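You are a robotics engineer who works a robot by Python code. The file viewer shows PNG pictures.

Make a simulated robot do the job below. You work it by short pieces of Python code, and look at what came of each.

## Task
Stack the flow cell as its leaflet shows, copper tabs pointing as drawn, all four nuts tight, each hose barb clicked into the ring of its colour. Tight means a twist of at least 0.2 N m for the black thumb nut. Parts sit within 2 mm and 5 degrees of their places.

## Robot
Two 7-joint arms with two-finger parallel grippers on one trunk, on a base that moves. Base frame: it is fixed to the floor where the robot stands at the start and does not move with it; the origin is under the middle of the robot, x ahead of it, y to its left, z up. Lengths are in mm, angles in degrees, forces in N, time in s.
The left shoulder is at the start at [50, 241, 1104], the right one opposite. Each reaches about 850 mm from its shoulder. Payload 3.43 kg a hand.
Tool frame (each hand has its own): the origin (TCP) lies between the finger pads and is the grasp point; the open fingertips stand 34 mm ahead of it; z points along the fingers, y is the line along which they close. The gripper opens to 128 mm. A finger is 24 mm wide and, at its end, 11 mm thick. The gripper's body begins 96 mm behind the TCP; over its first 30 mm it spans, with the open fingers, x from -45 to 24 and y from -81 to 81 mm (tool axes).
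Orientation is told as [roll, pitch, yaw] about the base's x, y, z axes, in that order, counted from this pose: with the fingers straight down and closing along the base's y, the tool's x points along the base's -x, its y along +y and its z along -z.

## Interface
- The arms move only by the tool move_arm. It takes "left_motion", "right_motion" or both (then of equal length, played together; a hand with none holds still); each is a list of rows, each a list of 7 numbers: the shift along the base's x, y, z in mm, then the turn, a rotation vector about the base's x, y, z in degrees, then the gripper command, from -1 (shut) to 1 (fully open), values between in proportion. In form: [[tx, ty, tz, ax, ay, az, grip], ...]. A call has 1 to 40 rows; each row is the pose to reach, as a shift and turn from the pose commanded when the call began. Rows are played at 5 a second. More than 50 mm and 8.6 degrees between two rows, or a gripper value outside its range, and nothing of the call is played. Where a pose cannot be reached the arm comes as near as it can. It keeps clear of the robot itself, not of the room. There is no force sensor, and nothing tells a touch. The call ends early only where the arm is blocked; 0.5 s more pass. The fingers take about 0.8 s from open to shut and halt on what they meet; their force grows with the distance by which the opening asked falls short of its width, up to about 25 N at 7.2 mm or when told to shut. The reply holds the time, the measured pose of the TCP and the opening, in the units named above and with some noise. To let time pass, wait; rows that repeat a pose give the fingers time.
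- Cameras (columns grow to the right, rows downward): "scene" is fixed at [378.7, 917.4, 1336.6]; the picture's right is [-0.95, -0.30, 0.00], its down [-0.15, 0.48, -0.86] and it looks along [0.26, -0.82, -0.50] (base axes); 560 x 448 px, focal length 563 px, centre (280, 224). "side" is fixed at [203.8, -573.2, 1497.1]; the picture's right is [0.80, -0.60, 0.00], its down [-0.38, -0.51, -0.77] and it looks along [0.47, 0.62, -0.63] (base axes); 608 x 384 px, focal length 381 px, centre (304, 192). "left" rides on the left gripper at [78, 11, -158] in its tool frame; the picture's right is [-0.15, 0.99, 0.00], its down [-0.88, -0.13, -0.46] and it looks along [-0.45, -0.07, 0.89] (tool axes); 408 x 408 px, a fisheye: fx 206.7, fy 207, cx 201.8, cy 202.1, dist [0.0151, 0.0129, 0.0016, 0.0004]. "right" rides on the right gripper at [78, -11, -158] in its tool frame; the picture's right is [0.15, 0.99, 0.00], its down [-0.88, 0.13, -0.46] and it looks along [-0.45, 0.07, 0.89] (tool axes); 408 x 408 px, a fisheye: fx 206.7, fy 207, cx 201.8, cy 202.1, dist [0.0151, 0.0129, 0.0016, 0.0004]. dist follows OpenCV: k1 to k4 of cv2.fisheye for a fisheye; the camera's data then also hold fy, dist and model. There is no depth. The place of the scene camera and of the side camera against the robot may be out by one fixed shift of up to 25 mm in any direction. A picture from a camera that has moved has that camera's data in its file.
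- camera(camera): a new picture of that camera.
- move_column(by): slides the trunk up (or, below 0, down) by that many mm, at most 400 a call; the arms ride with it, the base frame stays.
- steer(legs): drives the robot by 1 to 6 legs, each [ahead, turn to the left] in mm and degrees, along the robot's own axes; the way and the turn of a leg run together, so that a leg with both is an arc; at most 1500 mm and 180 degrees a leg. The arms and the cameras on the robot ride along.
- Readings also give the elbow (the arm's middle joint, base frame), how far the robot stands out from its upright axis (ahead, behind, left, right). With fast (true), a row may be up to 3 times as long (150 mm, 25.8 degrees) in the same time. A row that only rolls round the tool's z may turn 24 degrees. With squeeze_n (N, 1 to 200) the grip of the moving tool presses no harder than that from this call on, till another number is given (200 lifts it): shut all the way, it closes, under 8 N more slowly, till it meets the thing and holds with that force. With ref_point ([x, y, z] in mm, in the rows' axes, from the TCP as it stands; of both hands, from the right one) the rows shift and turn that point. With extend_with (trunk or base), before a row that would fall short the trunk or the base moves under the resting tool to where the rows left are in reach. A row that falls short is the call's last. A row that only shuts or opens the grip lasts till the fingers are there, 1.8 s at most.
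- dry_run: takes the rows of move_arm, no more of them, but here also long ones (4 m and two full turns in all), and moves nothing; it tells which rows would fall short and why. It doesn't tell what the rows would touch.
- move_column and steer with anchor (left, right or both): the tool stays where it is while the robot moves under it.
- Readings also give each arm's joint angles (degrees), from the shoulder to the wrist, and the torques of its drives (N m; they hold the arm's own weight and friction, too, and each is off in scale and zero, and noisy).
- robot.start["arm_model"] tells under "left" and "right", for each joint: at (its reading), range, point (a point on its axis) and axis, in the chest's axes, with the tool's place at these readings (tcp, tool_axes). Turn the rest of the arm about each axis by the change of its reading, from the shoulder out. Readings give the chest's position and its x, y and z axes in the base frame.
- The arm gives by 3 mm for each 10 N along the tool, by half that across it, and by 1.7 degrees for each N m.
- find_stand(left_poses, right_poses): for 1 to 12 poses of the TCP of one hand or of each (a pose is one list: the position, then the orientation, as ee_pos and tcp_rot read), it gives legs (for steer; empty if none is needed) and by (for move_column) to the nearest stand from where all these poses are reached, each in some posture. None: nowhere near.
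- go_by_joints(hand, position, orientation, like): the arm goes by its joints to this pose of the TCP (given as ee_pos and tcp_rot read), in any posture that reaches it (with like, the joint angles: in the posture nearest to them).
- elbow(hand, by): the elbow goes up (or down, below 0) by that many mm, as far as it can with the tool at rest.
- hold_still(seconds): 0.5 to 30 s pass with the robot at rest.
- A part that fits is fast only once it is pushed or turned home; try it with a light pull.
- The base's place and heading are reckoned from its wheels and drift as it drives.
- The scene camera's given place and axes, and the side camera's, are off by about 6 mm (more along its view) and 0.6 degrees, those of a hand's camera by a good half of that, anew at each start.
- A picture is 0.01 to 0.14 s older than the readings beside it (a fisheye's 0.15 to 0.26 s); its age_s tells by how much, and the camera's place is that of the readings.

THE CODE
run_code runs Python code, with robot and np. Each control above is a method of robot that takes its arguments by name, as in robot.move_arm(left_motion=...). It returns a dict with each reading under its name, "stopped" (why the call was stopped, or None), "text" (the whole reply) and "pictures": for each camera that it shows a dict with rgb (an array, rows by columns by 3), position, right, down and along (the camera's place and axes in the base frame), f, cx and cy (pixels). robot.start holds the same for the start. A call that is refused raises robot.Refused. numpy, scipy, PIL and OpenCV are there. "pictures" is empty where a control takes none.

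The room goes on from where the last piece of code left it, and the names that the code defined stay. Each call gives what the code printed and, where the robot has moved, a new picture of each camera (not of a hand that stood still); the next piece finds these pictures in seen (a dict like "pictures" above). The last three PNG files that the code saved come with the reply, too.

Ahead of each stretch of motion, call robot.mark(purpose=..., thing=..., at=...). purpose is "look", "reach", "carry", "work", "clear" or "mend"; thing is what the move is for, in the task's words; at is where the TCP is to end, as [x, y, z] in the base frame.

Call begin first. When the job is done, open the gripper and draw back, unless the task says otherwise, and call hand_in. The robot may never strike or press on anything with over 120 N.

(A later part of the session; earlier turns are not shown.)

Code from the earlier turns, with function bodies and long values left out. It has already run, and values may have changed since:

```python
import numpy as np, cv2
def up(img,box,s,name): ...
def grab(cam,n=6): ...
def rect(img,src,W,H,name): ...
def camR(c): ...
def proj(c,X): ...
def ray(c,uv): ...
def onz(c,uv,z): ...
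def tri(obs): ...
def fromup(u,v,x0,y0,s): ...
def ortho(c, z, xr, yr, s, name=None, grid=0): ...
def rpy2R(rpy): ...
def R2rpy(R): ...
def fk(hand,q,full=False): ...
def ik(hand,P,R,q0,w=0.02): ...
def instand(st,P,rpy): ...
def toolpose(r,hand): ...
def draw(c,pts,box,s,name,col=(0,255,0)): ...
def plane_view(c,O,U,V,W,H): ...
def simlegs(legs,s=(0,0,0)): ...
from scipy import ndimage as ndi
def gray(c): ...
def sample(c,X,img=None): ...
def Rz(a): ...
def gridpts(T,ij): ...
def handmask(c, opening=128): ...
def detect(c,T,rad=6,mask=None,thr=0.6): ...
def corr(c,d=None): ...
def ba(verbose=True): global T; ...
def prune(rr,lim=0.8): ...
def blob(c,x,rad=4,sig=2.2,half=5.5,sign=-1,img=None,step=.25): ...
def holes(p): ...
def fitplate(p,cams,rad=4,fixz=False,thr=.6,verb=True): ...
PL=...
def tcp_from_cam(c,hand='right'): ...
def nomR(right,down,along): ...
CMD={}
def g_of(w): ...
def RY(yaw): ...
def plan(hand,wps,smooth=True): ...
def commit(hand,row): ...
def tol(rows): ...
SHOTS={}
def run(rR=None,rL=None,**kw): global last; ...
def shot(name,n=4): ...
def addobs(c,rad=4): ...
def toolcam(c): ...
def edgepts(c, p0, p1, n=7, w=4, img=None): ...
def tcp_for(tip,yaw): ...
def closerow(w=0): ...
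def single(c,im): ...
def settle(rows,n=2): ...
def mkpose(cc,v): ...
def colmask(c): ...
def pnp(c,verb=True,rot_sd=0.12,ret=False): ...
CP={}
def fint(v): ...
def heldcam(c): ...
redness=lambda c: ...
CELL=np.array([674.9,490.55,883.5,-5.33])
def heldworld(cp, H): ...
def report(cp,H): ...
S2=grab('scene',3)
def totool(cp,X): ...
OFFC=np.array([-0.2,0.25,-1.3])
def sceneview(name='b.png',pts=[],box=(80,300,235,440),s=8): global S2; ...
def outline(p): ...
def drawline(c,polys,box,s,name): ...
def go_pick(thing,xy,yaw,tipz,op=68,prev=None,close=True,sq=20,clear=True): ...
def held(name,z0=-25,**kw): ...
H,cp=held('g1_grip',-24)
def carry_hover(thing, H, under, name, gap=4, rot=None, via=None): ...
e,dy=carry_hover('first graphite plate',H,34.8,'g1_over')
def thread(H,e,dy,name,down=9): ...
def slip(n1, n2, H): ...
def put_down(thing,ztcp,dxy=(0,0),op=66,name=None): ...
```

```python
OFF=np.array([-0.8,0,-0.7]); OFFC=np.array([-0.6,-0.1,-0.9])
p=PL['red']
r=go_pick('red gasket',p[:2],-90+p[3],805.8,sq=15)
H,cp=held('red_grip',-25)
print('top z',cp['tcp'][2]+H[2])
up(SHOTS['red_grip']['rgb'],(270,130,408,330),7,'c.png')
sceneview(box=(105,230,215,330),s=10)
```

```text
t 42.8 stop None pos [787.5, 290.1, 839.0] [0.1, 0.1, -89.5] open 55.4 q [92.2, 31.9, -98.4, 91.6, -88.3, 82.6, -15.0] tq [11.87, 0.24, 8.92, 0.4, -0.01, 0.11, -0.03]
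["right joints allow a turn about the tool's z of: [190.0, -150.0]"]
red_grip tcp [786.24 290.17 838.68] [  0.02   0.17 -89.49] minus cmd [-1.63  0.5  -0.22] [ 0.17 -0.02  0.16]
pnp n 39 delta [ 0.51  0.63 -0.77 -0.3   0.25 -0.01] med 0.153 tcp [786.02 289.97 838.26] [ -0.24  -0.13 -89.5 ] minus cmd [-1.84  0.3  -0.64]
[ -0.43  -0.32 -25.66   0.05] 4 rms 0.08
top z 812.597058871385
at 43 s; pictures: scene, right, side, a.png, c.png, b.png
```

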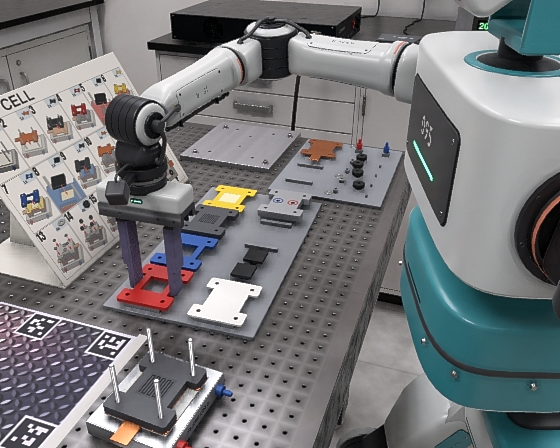

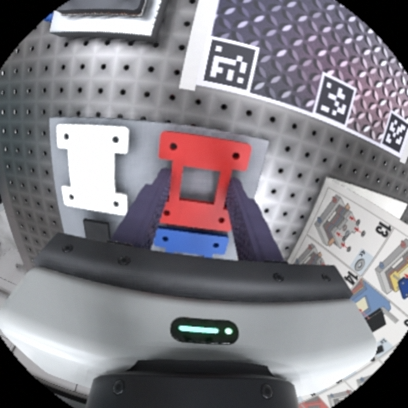

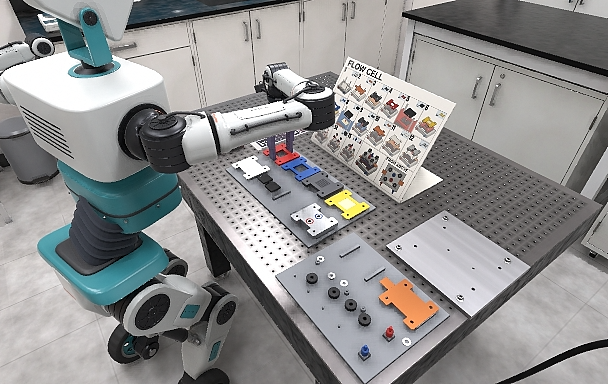

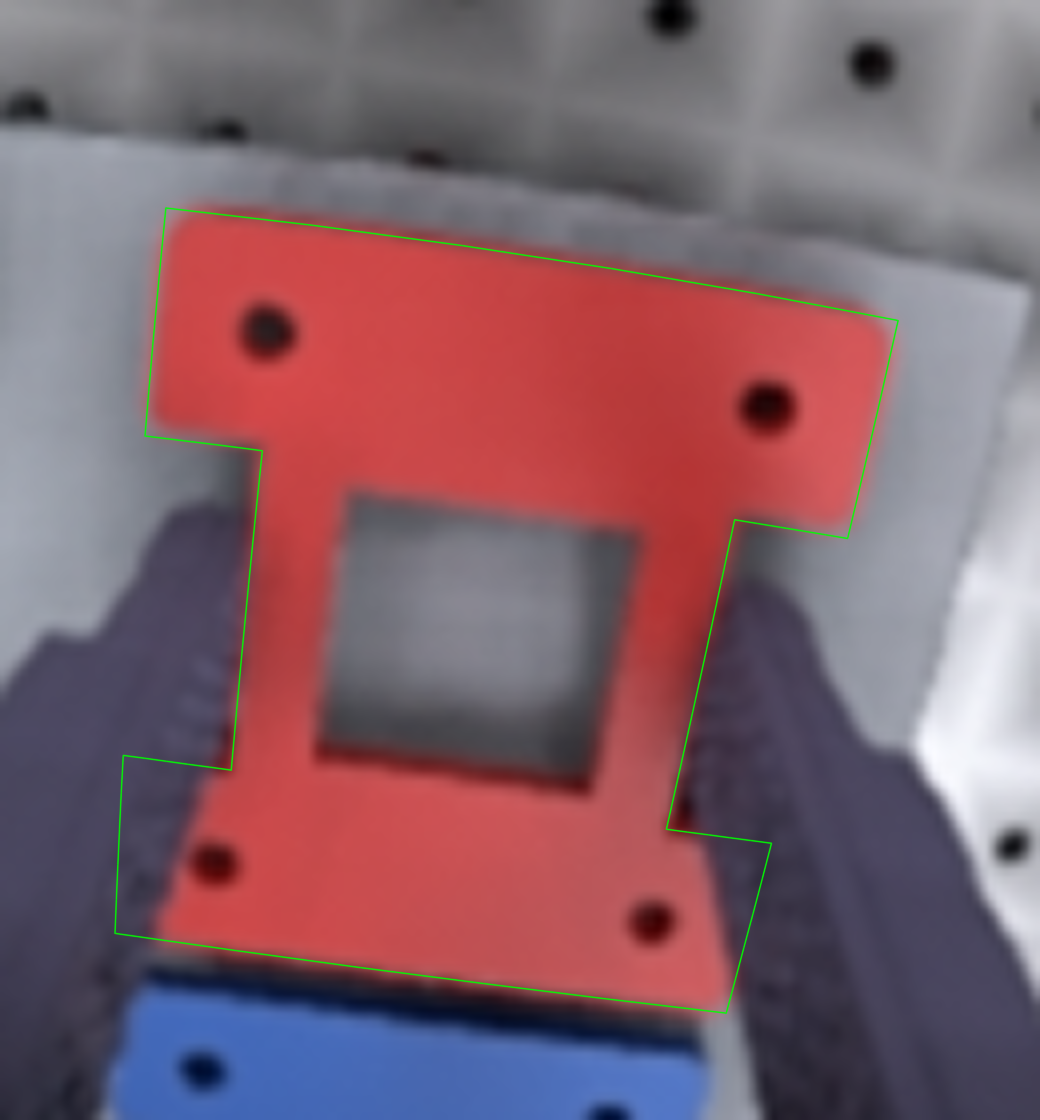

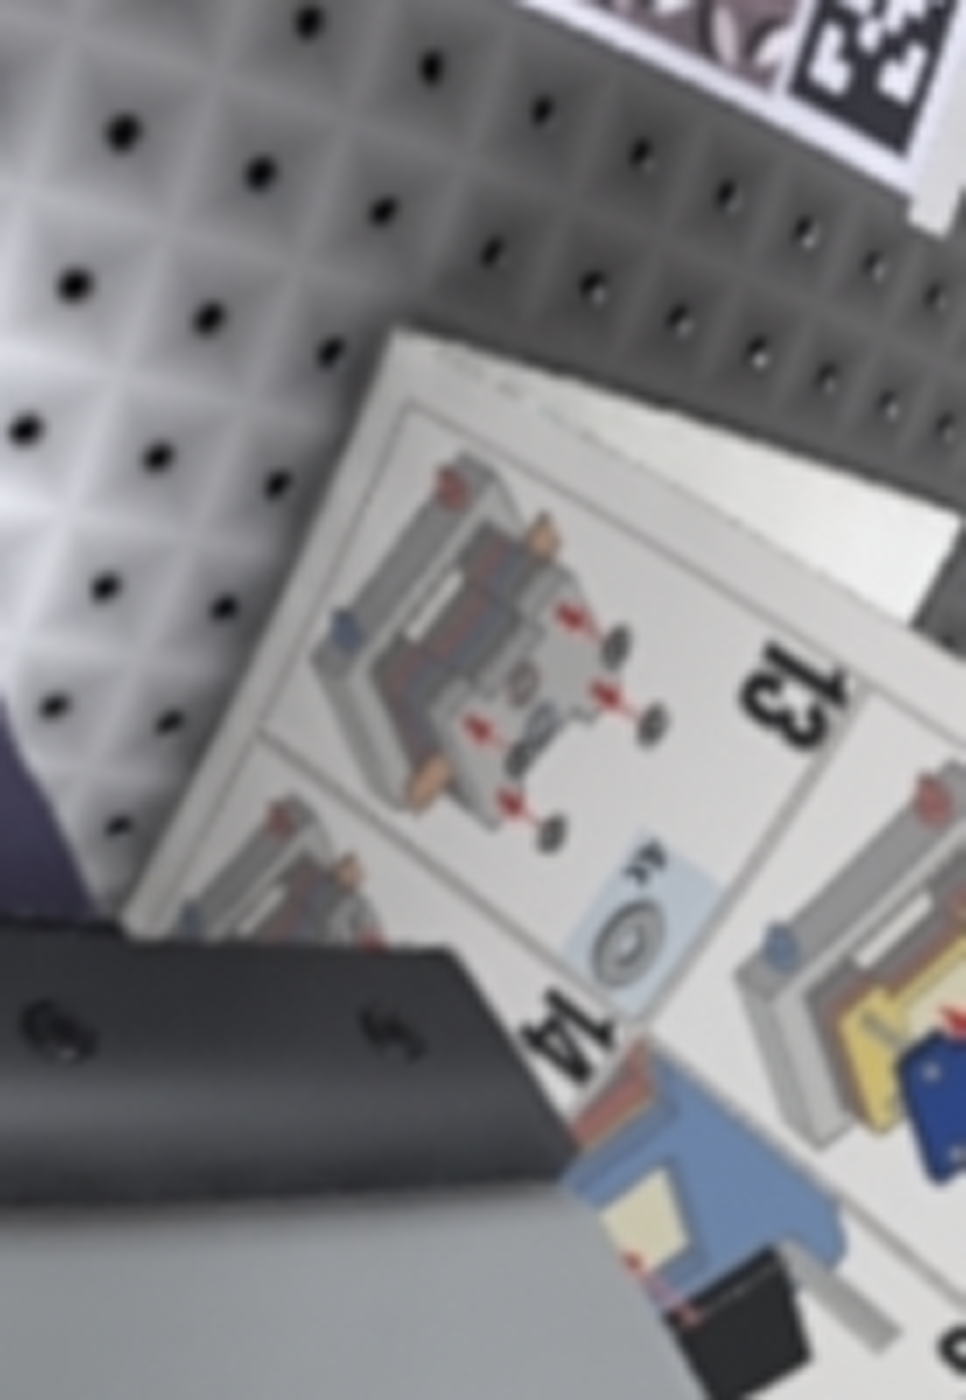

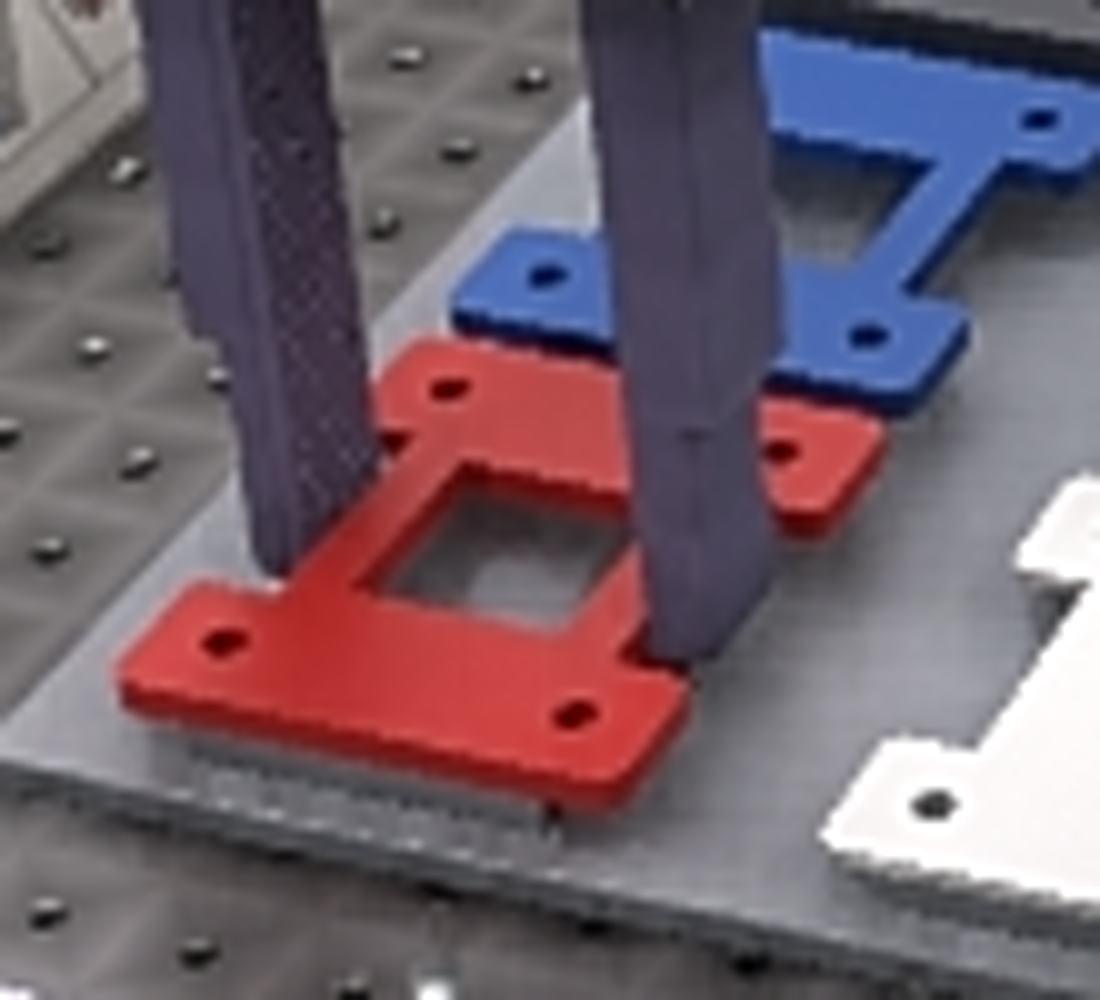

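```python
UND=cp['tcp'][2]-807.0; print(UND)
e,dy=carry_hover('red gasket',H,UND,'red_over')
```

```text
31.25619926786078
t 46.1 stop None pos [676.3, 492.7, 919.7] [0.1, -0.1, -95.4] open 55.3 q [99.6, -3.3, -93.0, 73.6, -79.7, 89.5, 8.2] tq [11.9, 1.01, 8.77, -1.22, 0.03, 0.23, -0.1]
["right joints allow a turn about the tool's z of: [170.0, -180.0]"]
red_over tcp [675.65 492.74 919.32] [  0.02  -0.23 -95.32] minus cmd [-0.31  1.81 -0.34] [-0.23  0.01  0.07]
pnp n 112 delta [ 0.08  0.48 -0.34 -0.23  0.15 -0.01] med 0.077 tcp [675.29 492.59 919.28] [ -0.11  -0.47 -95.33] minus cmd [-0.68  1.66 -0.37]
plate minus rods [-0.15  1.56 10.13] yaw 0.05 z each [ 9.9   9.78 10.36 10.47]
at 46 s; pictures: scene, right, side, a.png, b.png
```

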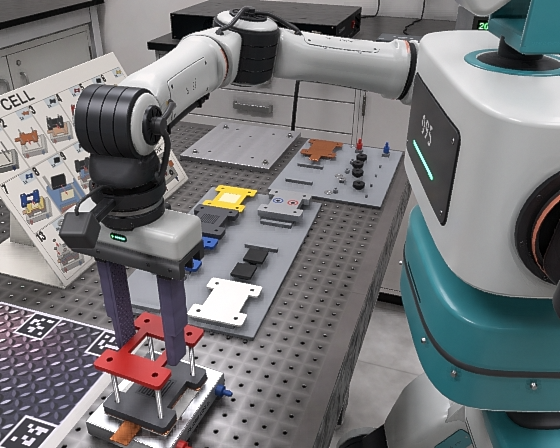

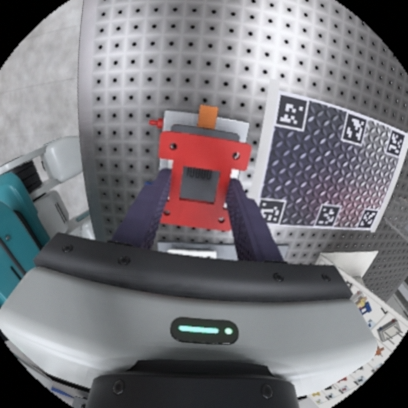

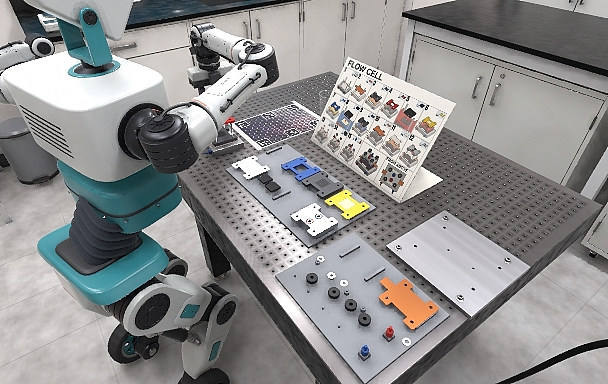

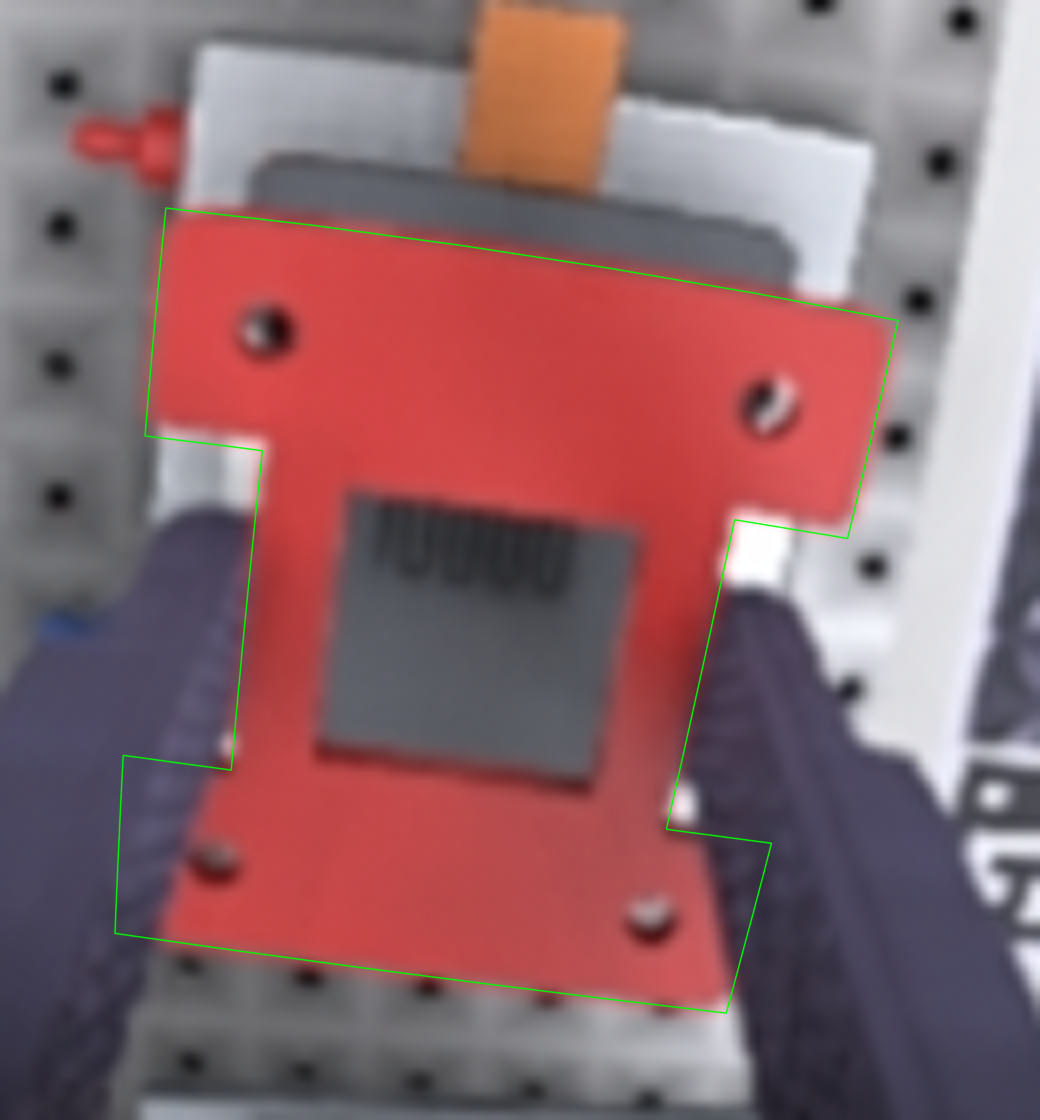

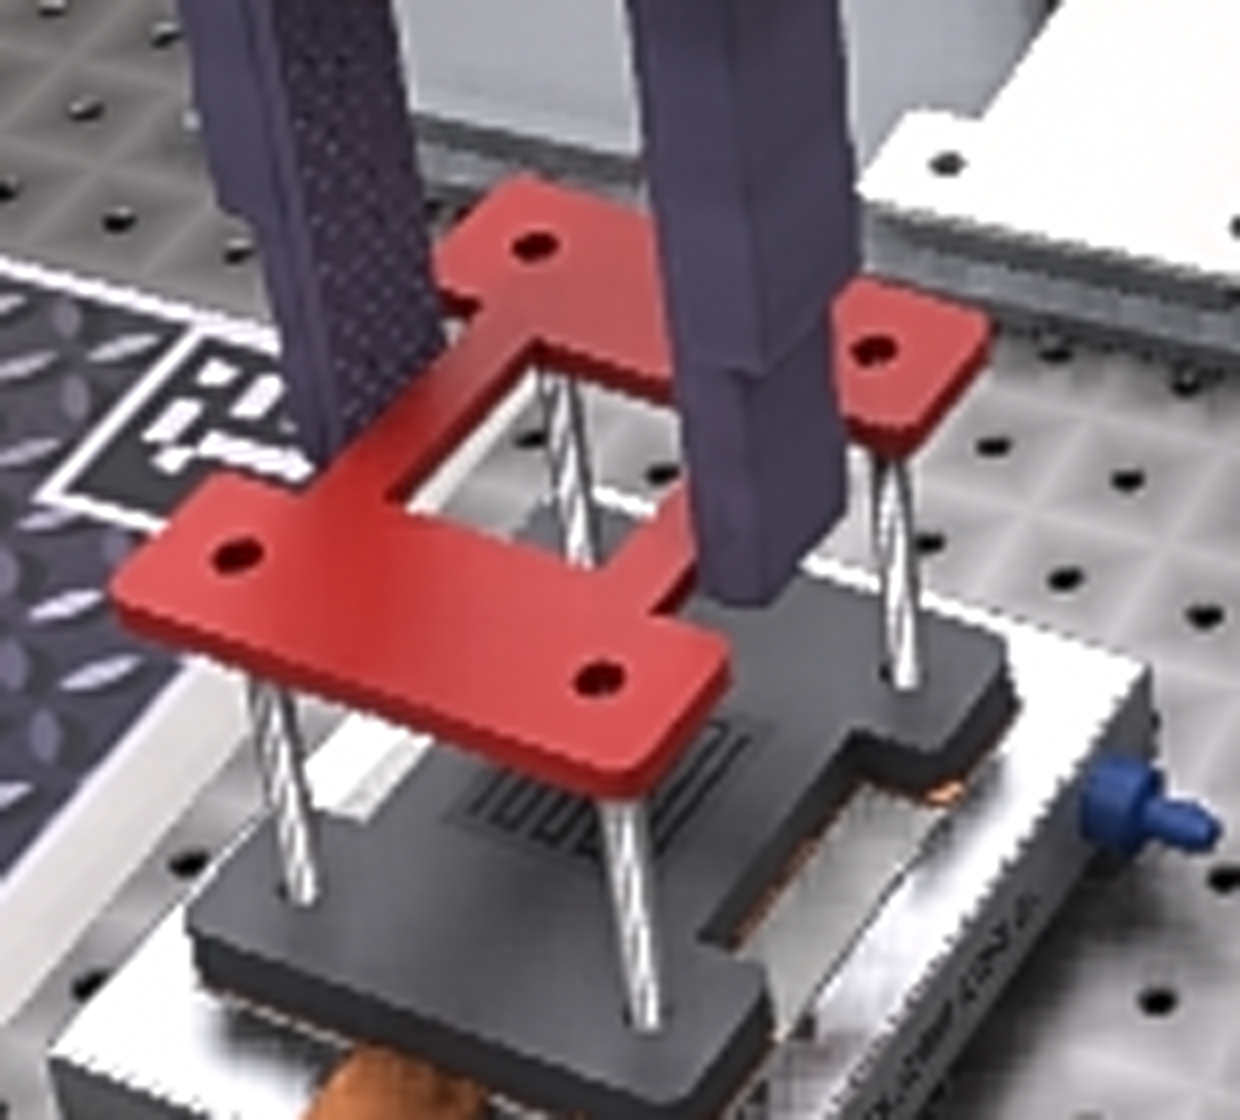

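```python
def thread(H,e,dy,name,down=10,gain=.85):
    P=CMD['right'][0]; p1=P-[e[0]*gain,e[1]*gain,0.5]
    Rn=Rz(-dy*.7)@CMD['right'][1]
    r=run(settle(plan('right',[(p1,Rn,None,10,2),(p1-[0,0,down-.5],None,None,18)],smooth=False),1))
    c=shot(name); cp=pnp(c); CP[name]=cp; e2,dy2=report(cp,H)
    drawline(heldcam(c),[outline(H)],(140,105,270,245),8,'a.png'); sceneview(box=(80,290,235,430))
    return e2,dy2,cp
e2,dy2,cp=thread(H,e,dy,'red_on')
```

```text
t 47.3 stop None pos [675.7, 490.9, 909.5] [0.1, -0.1, -95.4] open 55.3 q [98.7, -3.0, -93.7, 74.3, -80.4, 88.6, 8.5] tq [11.69, 2.3, 8.58, -0.51, -0.05, 0.08, 0.0]
["right joints allow a turn about the tool's z of: [170.0, -180.0]"]
red_on tcp [674.03 491.71 910.28] [ -0.06  -0.22 -95.32] minus cmd [-2.05  2.1   0.63] [-0.21  0.08  0.1 ]
pnp n 105 delta [ 1.51  0.58  0.71 -0.31  0.09  0.01] med 0.075 tcp [675.32 491.43 911.4 ] [ -0.12  -0.53 -95.32] minus cmd [-0.77  1.82  1.75]
plate minus rods [-0.12  0.37  2.25] yaw 0.07 z each [1.99 1.87 2.51 2.63]
at 47 s; pictures: scene, right, side, a.png, b.png
```

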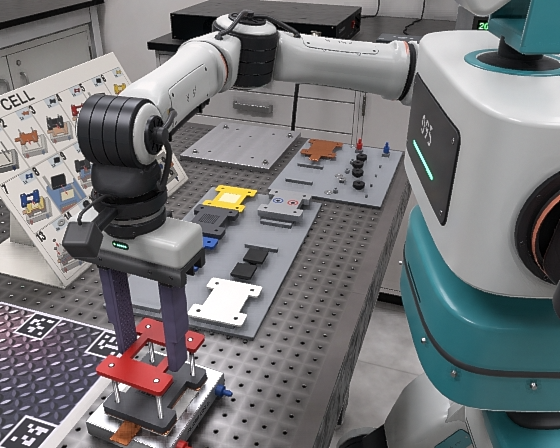

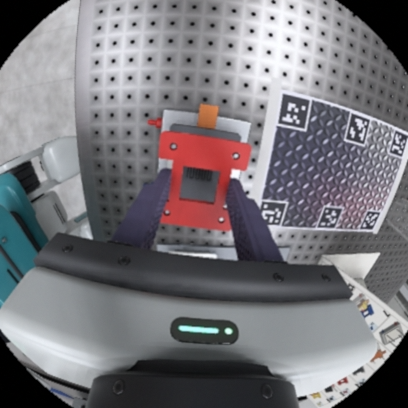

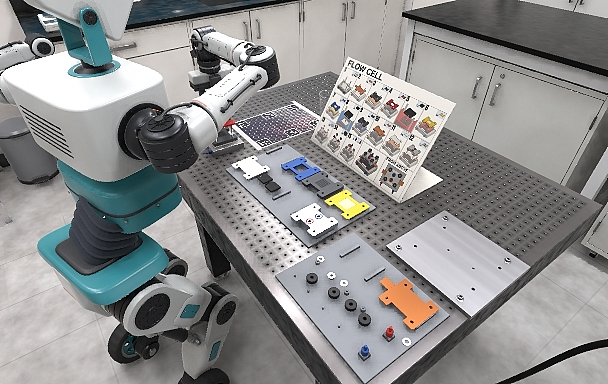

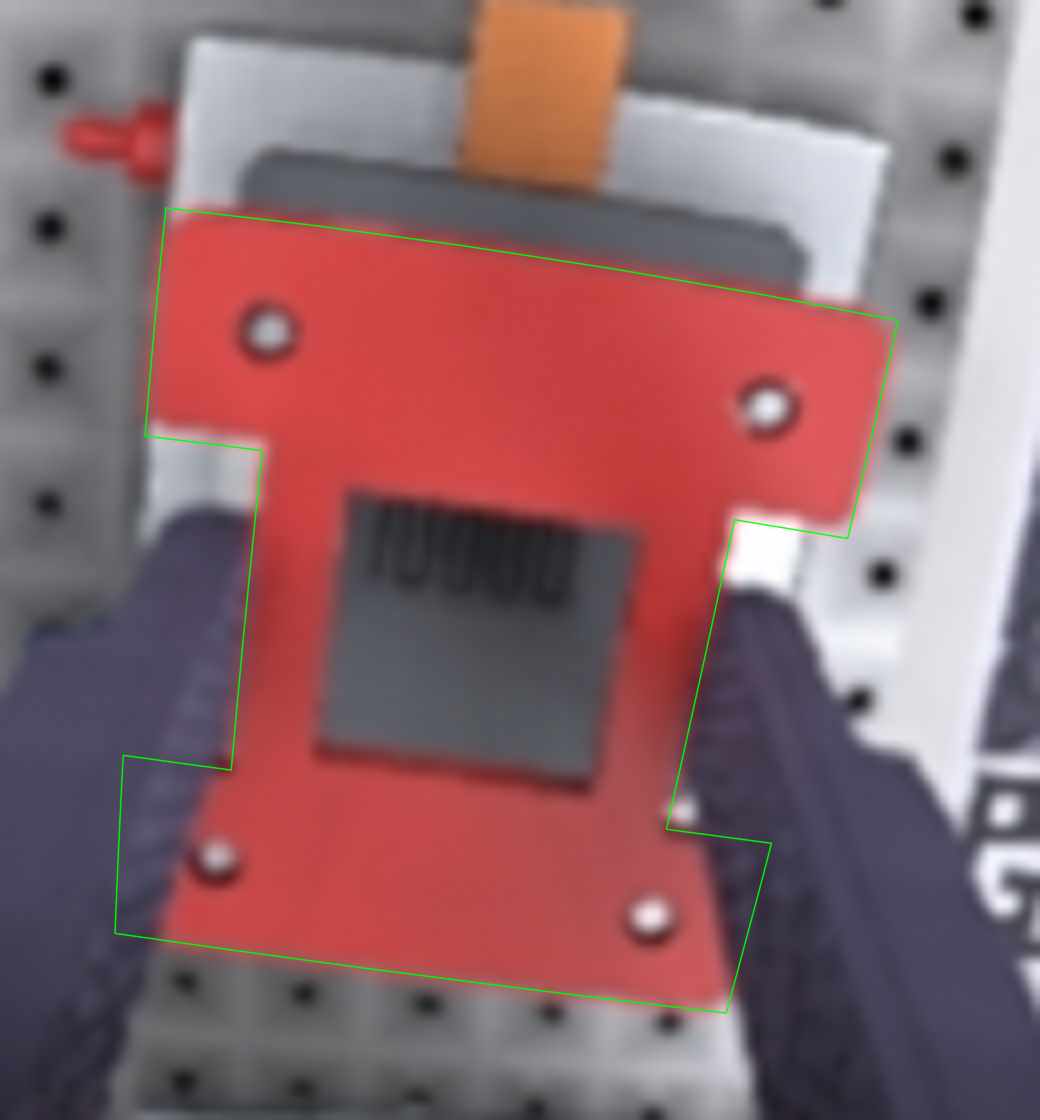

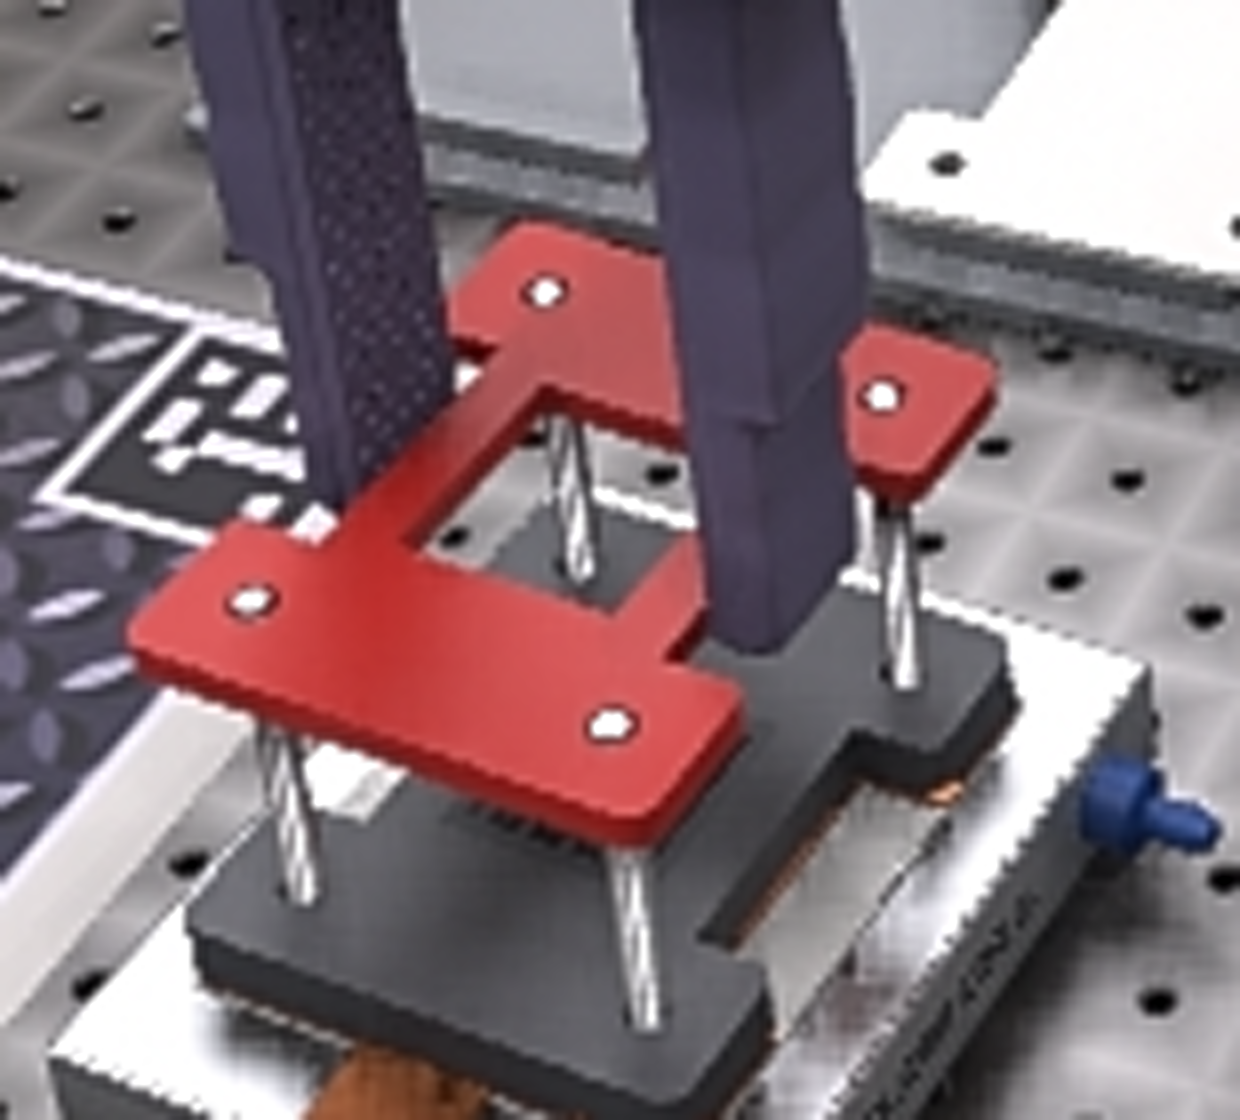

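```python
put_down('red gasket',829+UND-0.3,(0,-0.3),name='red_rel')
cg=CP['g1_grip']
ortho(cg,812,(635,705),(135,235),12,'c.png',10)
```

```text
t 49.0 stop None pos [675.9, 489.7, 863.2] [0.2, -0.1, -95.4] open 55.3 q [94.5, -3.0, -97.0, 75.3, -84.0, 84.3, 9.3] tq [10.27, 0.01, 6.48, -0.19, -0.11, -0.11, 0.01]
["right joints allow a turn about the tool's z of: [160.0, -180.0]"]
t 49.8 stop None pos [675.4, 489.2, 861.0] [0.3, -0.1, -95.4] open 66.1 q [94.4, -3.0, -97.2, 75.5, -84.1, 84.1, 9.4] tq [11.24, 1.51, 8.83, -0.65, 0.03, 0.15, -0.08]
["right joints allow a turn about the tool's z of: [160.0, -180.0]"]
red_rel tcp [675.03 491.23 860.81] [  0.38  -0.09 -95.36] minus cmd [-1.06  1.92 -0.05] [-0.13 -0.37  0.06]
pnp n 79 delta [ 0.19  0.87 -1.53 -0.5   0.13 -0.01] med 0.095 tcp [674.83 490.71 859.93] [  0.3   -0.6  -95.37] minus cmd [-1.25  1.41 -0.92]
at 50 s; pictures: scene, right, side, a.png, b.png, c.png
```

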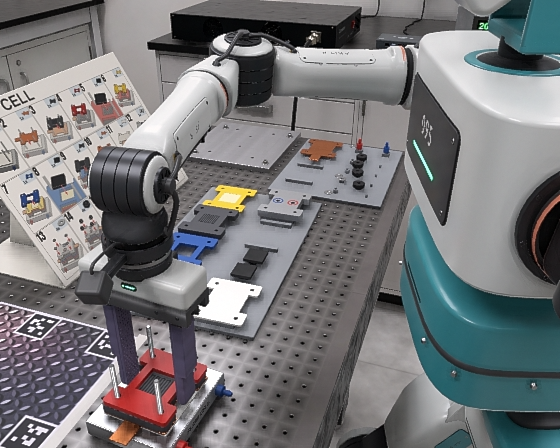

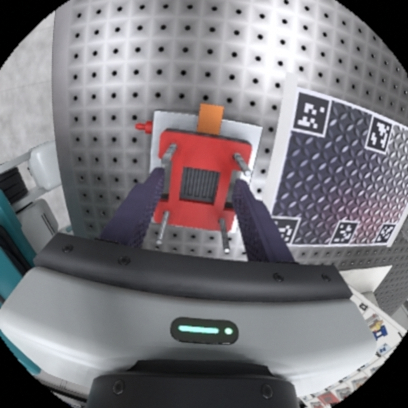

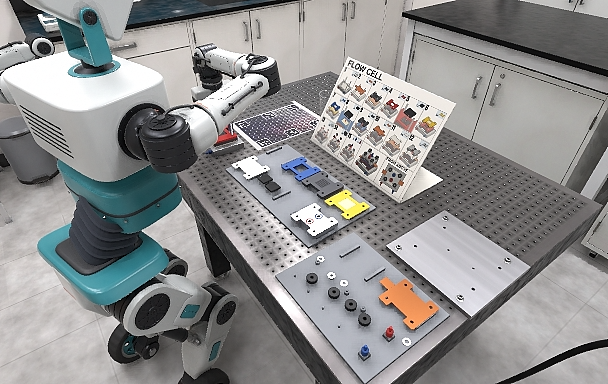

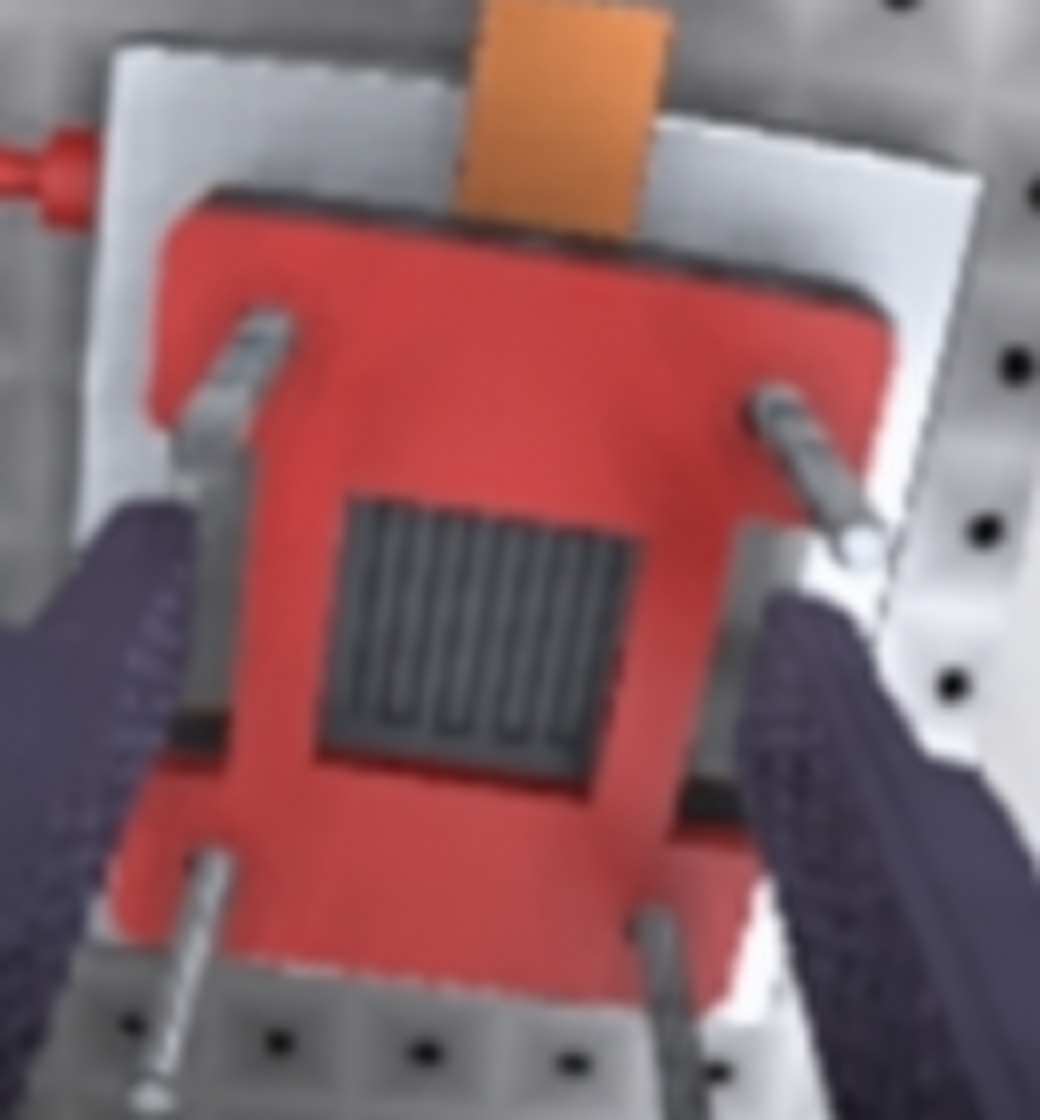

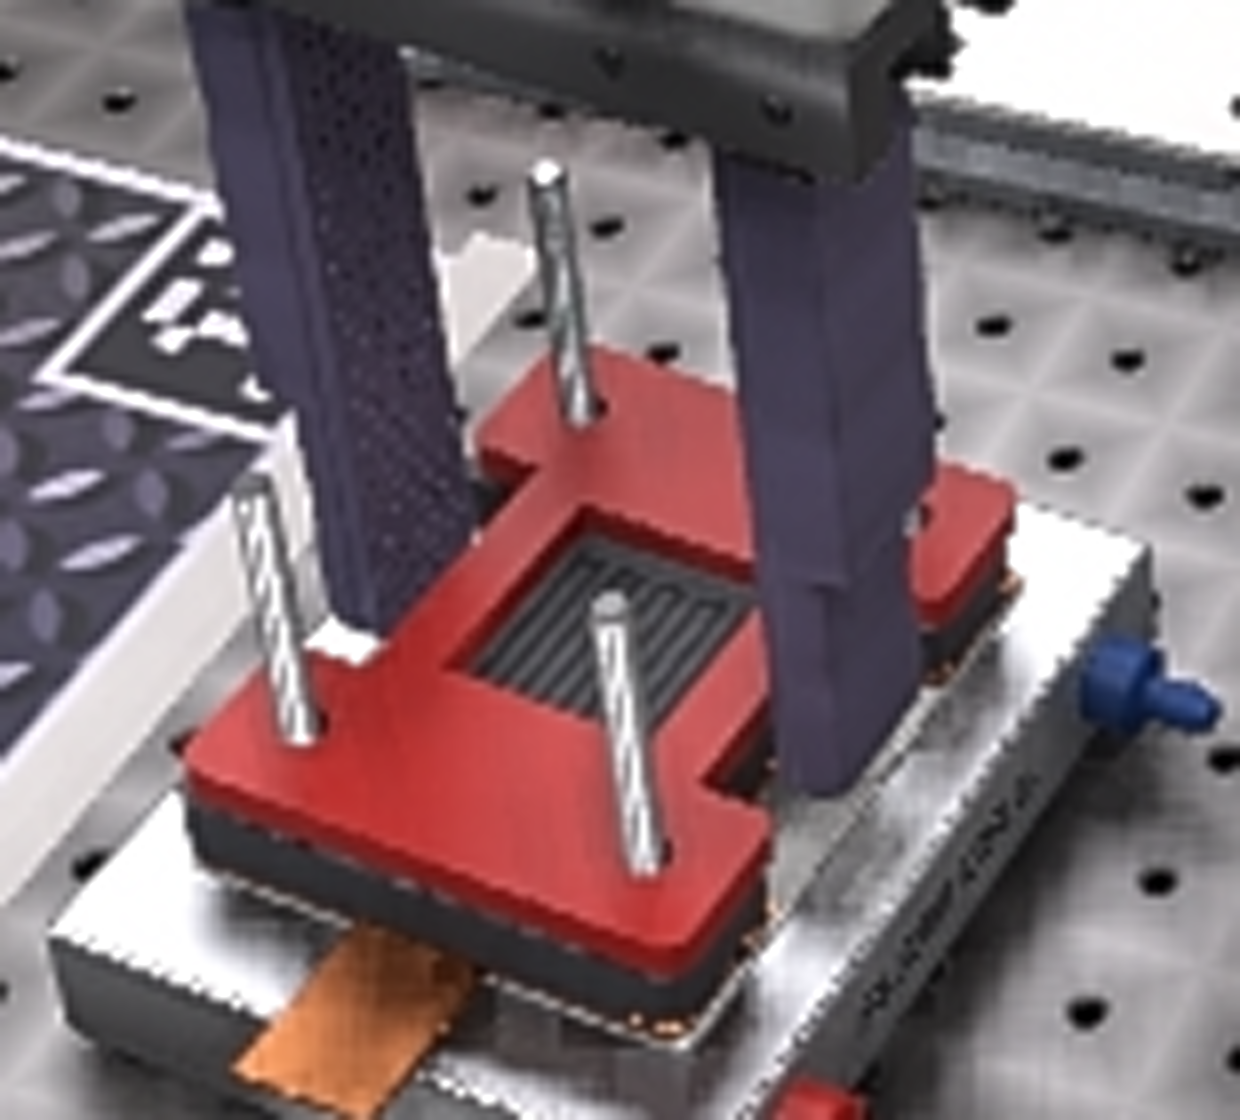

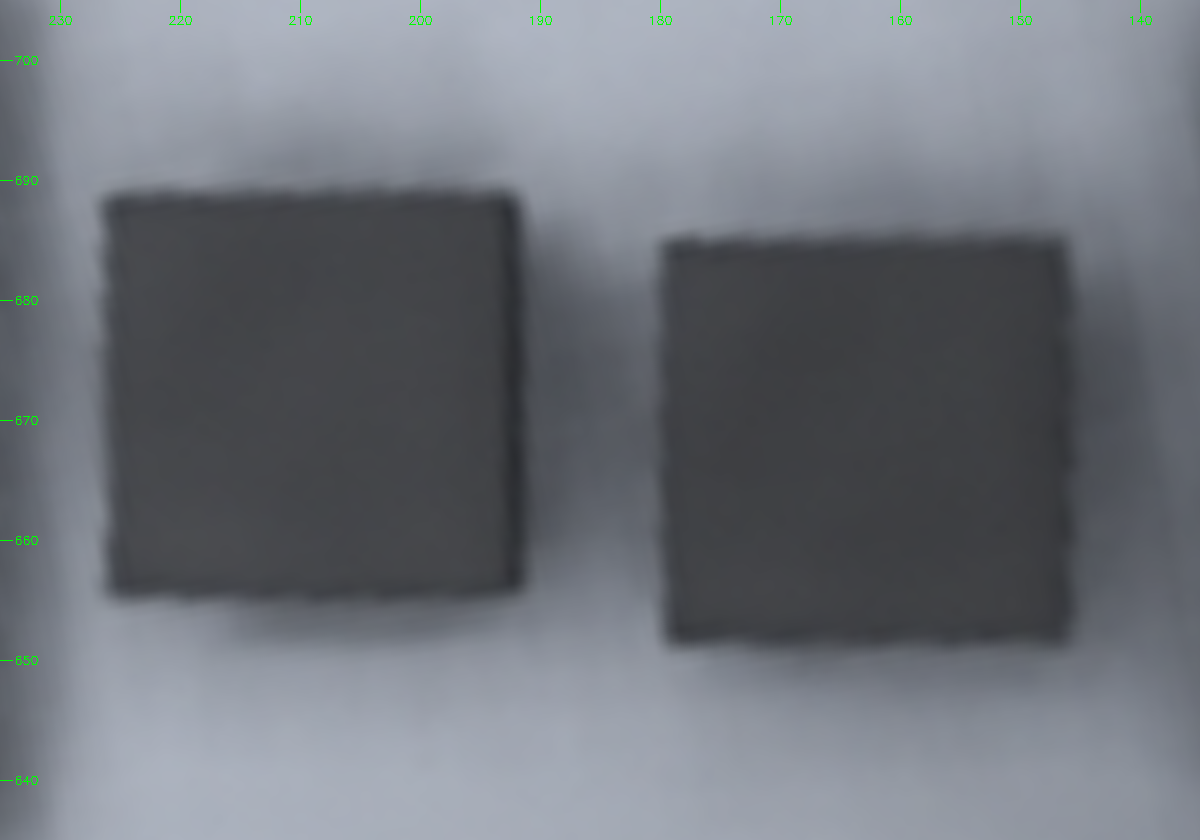

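```python
def rectpts(p,hx,hy,dz=0,n=6):
    q=[(-hx,hy),(hx,hy),(hx,-hy),(-hx,-hy),(-hx,hy)]
    pts=np.vstack([np.linspace(q[i],q[i+1],n) for i in range(4)])
    return np.c_[pts,np.full(len(pts),dz)]@Rz(p[3]).T+np.asarray(p[:3])
def fitrect(c,p,hx,hy,sides=(0,1,2,3),img=None,w=2.2,frac=.75,verb=True,n=9,rng=None):
    # sides: 0:+y 1:+x 2:-y 3:-x ; returns edge offsets along outward normals
    p=np.array(p,float); N=np.array([[0,1],[1,0],[0,-1],[-1,0.]]); out={}
    s=np.arange(-w,w+.01,.05)
    for k in sides:
        nr=N[k]; t=np.array([nr[1],-nr[0]]); h=hy if k%2==0 else hx; l=hx if k%2==0 else hy
        aa=np.linspace(-l*frac,l*frac,n) if rng is None or k not in rng else np.linspace(*rng[k],n); es=[]
        for a in aa:
            X=np.c_[(nr*h+t*a)+s[:,None]*nr,np.zeros(len(s))]@Rz(p[3]).T+p[:3]
            uv=proj(c,X); pr=ndi.map_coordinates(gray(c) if img is None else img,[uv[:,1],uv[:,0]],order=3)
            dp=np.abs(np.gradient(pr)); j=dp.argmax(); m=np.clip(dp-.5*dp[j],0,None)*(np.abs(s-s[j])<1.5); es.append(m@s/m.sum())
        co=np.polyfit(aa,es,1); out[k]=(h+co[1],np.degrees(co[0]))
    if verb: print({k:(round(a,2),round(b,2)) for k,(a,b) in out.items()})
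    return out
FE=[np.array([672.1,209.2,812.5,0.6]),np.array([668.3,162.7,812.5,0.5])]
for f_ in FE: fitrect(cg,f_,17,17)
cr=CP['red_rel']; rn=(np.mean(cr['raw'],0)[...,0]-np.mean(cr['raw'],0)[...,2]).astype(np.float32)
print('window'); fitrect(cr,[CELL[0],CELL[1],835,CELL[3]],18,18,img=rn,w=3); fitrect(cr,[CELL[0],CELL[1],835,CELL[3]],18,18,w=3)
fitrect(cr,[CELL[0],CELL[1],835,CELL[3]],42,48,img=rn,w=3,sides=(0,1,2,3),rng={1:(-42,-32),3:(32,42),0:(-30,30),2:(-20,20)})
drawline(corr(S2),[rectpts(f_,17,17) for f_ in FE]+[rectpts(f_,17,17,-5.5) for f_ in FE],(220,238,280,288),20,'a.png')
drawline(corr(S2),[rectpts([CELL[0],CELL[1],835,CELL[3]],18,18),outline([CELL[0],CELL[1],835,CELL[3]])],(95,340,215,440),11,'b.png');
```

```text
{0: (np.float64(16.88), np.float64(-0.2)), 1: (np.float64(16.93), np.float64(-0.04)), 2: (np.float64(17.87), np.float64(-0.16)), 3: (np.float64(17.09), np.float64(-1.0))}
{0: (np.float64(17.19), np.float64(0.14)), 1: (np.float64(16.9), np.float64(0.37)), 2: (np.float64(16.99), np.float64(-0.62)), 3: (np.float64(17.09), np.float64(-0.04))}
window
{0: (np.float64(17.04), np.float64(-0.19)), 1: (np.float64(17.2), np.float64(-0.63)), 2: (np.float64(16.58), np.float64(-0.59)), 3: (np.float64(18.16), np.float64(-0.27))}
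{0: (np.float64(17.11), np.float64(-0.68)), 1: (np.float64(17.32), np.float64(2.65)), 2: (np.float64(18.79), np.float64(-0.11)), 3: (np.float64(18.21), np.float64(-1.67))}
{0: (np.float64(48.09), np.float64(-0.29)), 1: (np.float64(42.81), np.float64(1.09)), 2: (np.float64(49.26), np.float64(-0.35)), 3: (np.float64(42.03), np.float64(0.34))}
at 50 s; pictures: a.png, b.png
```

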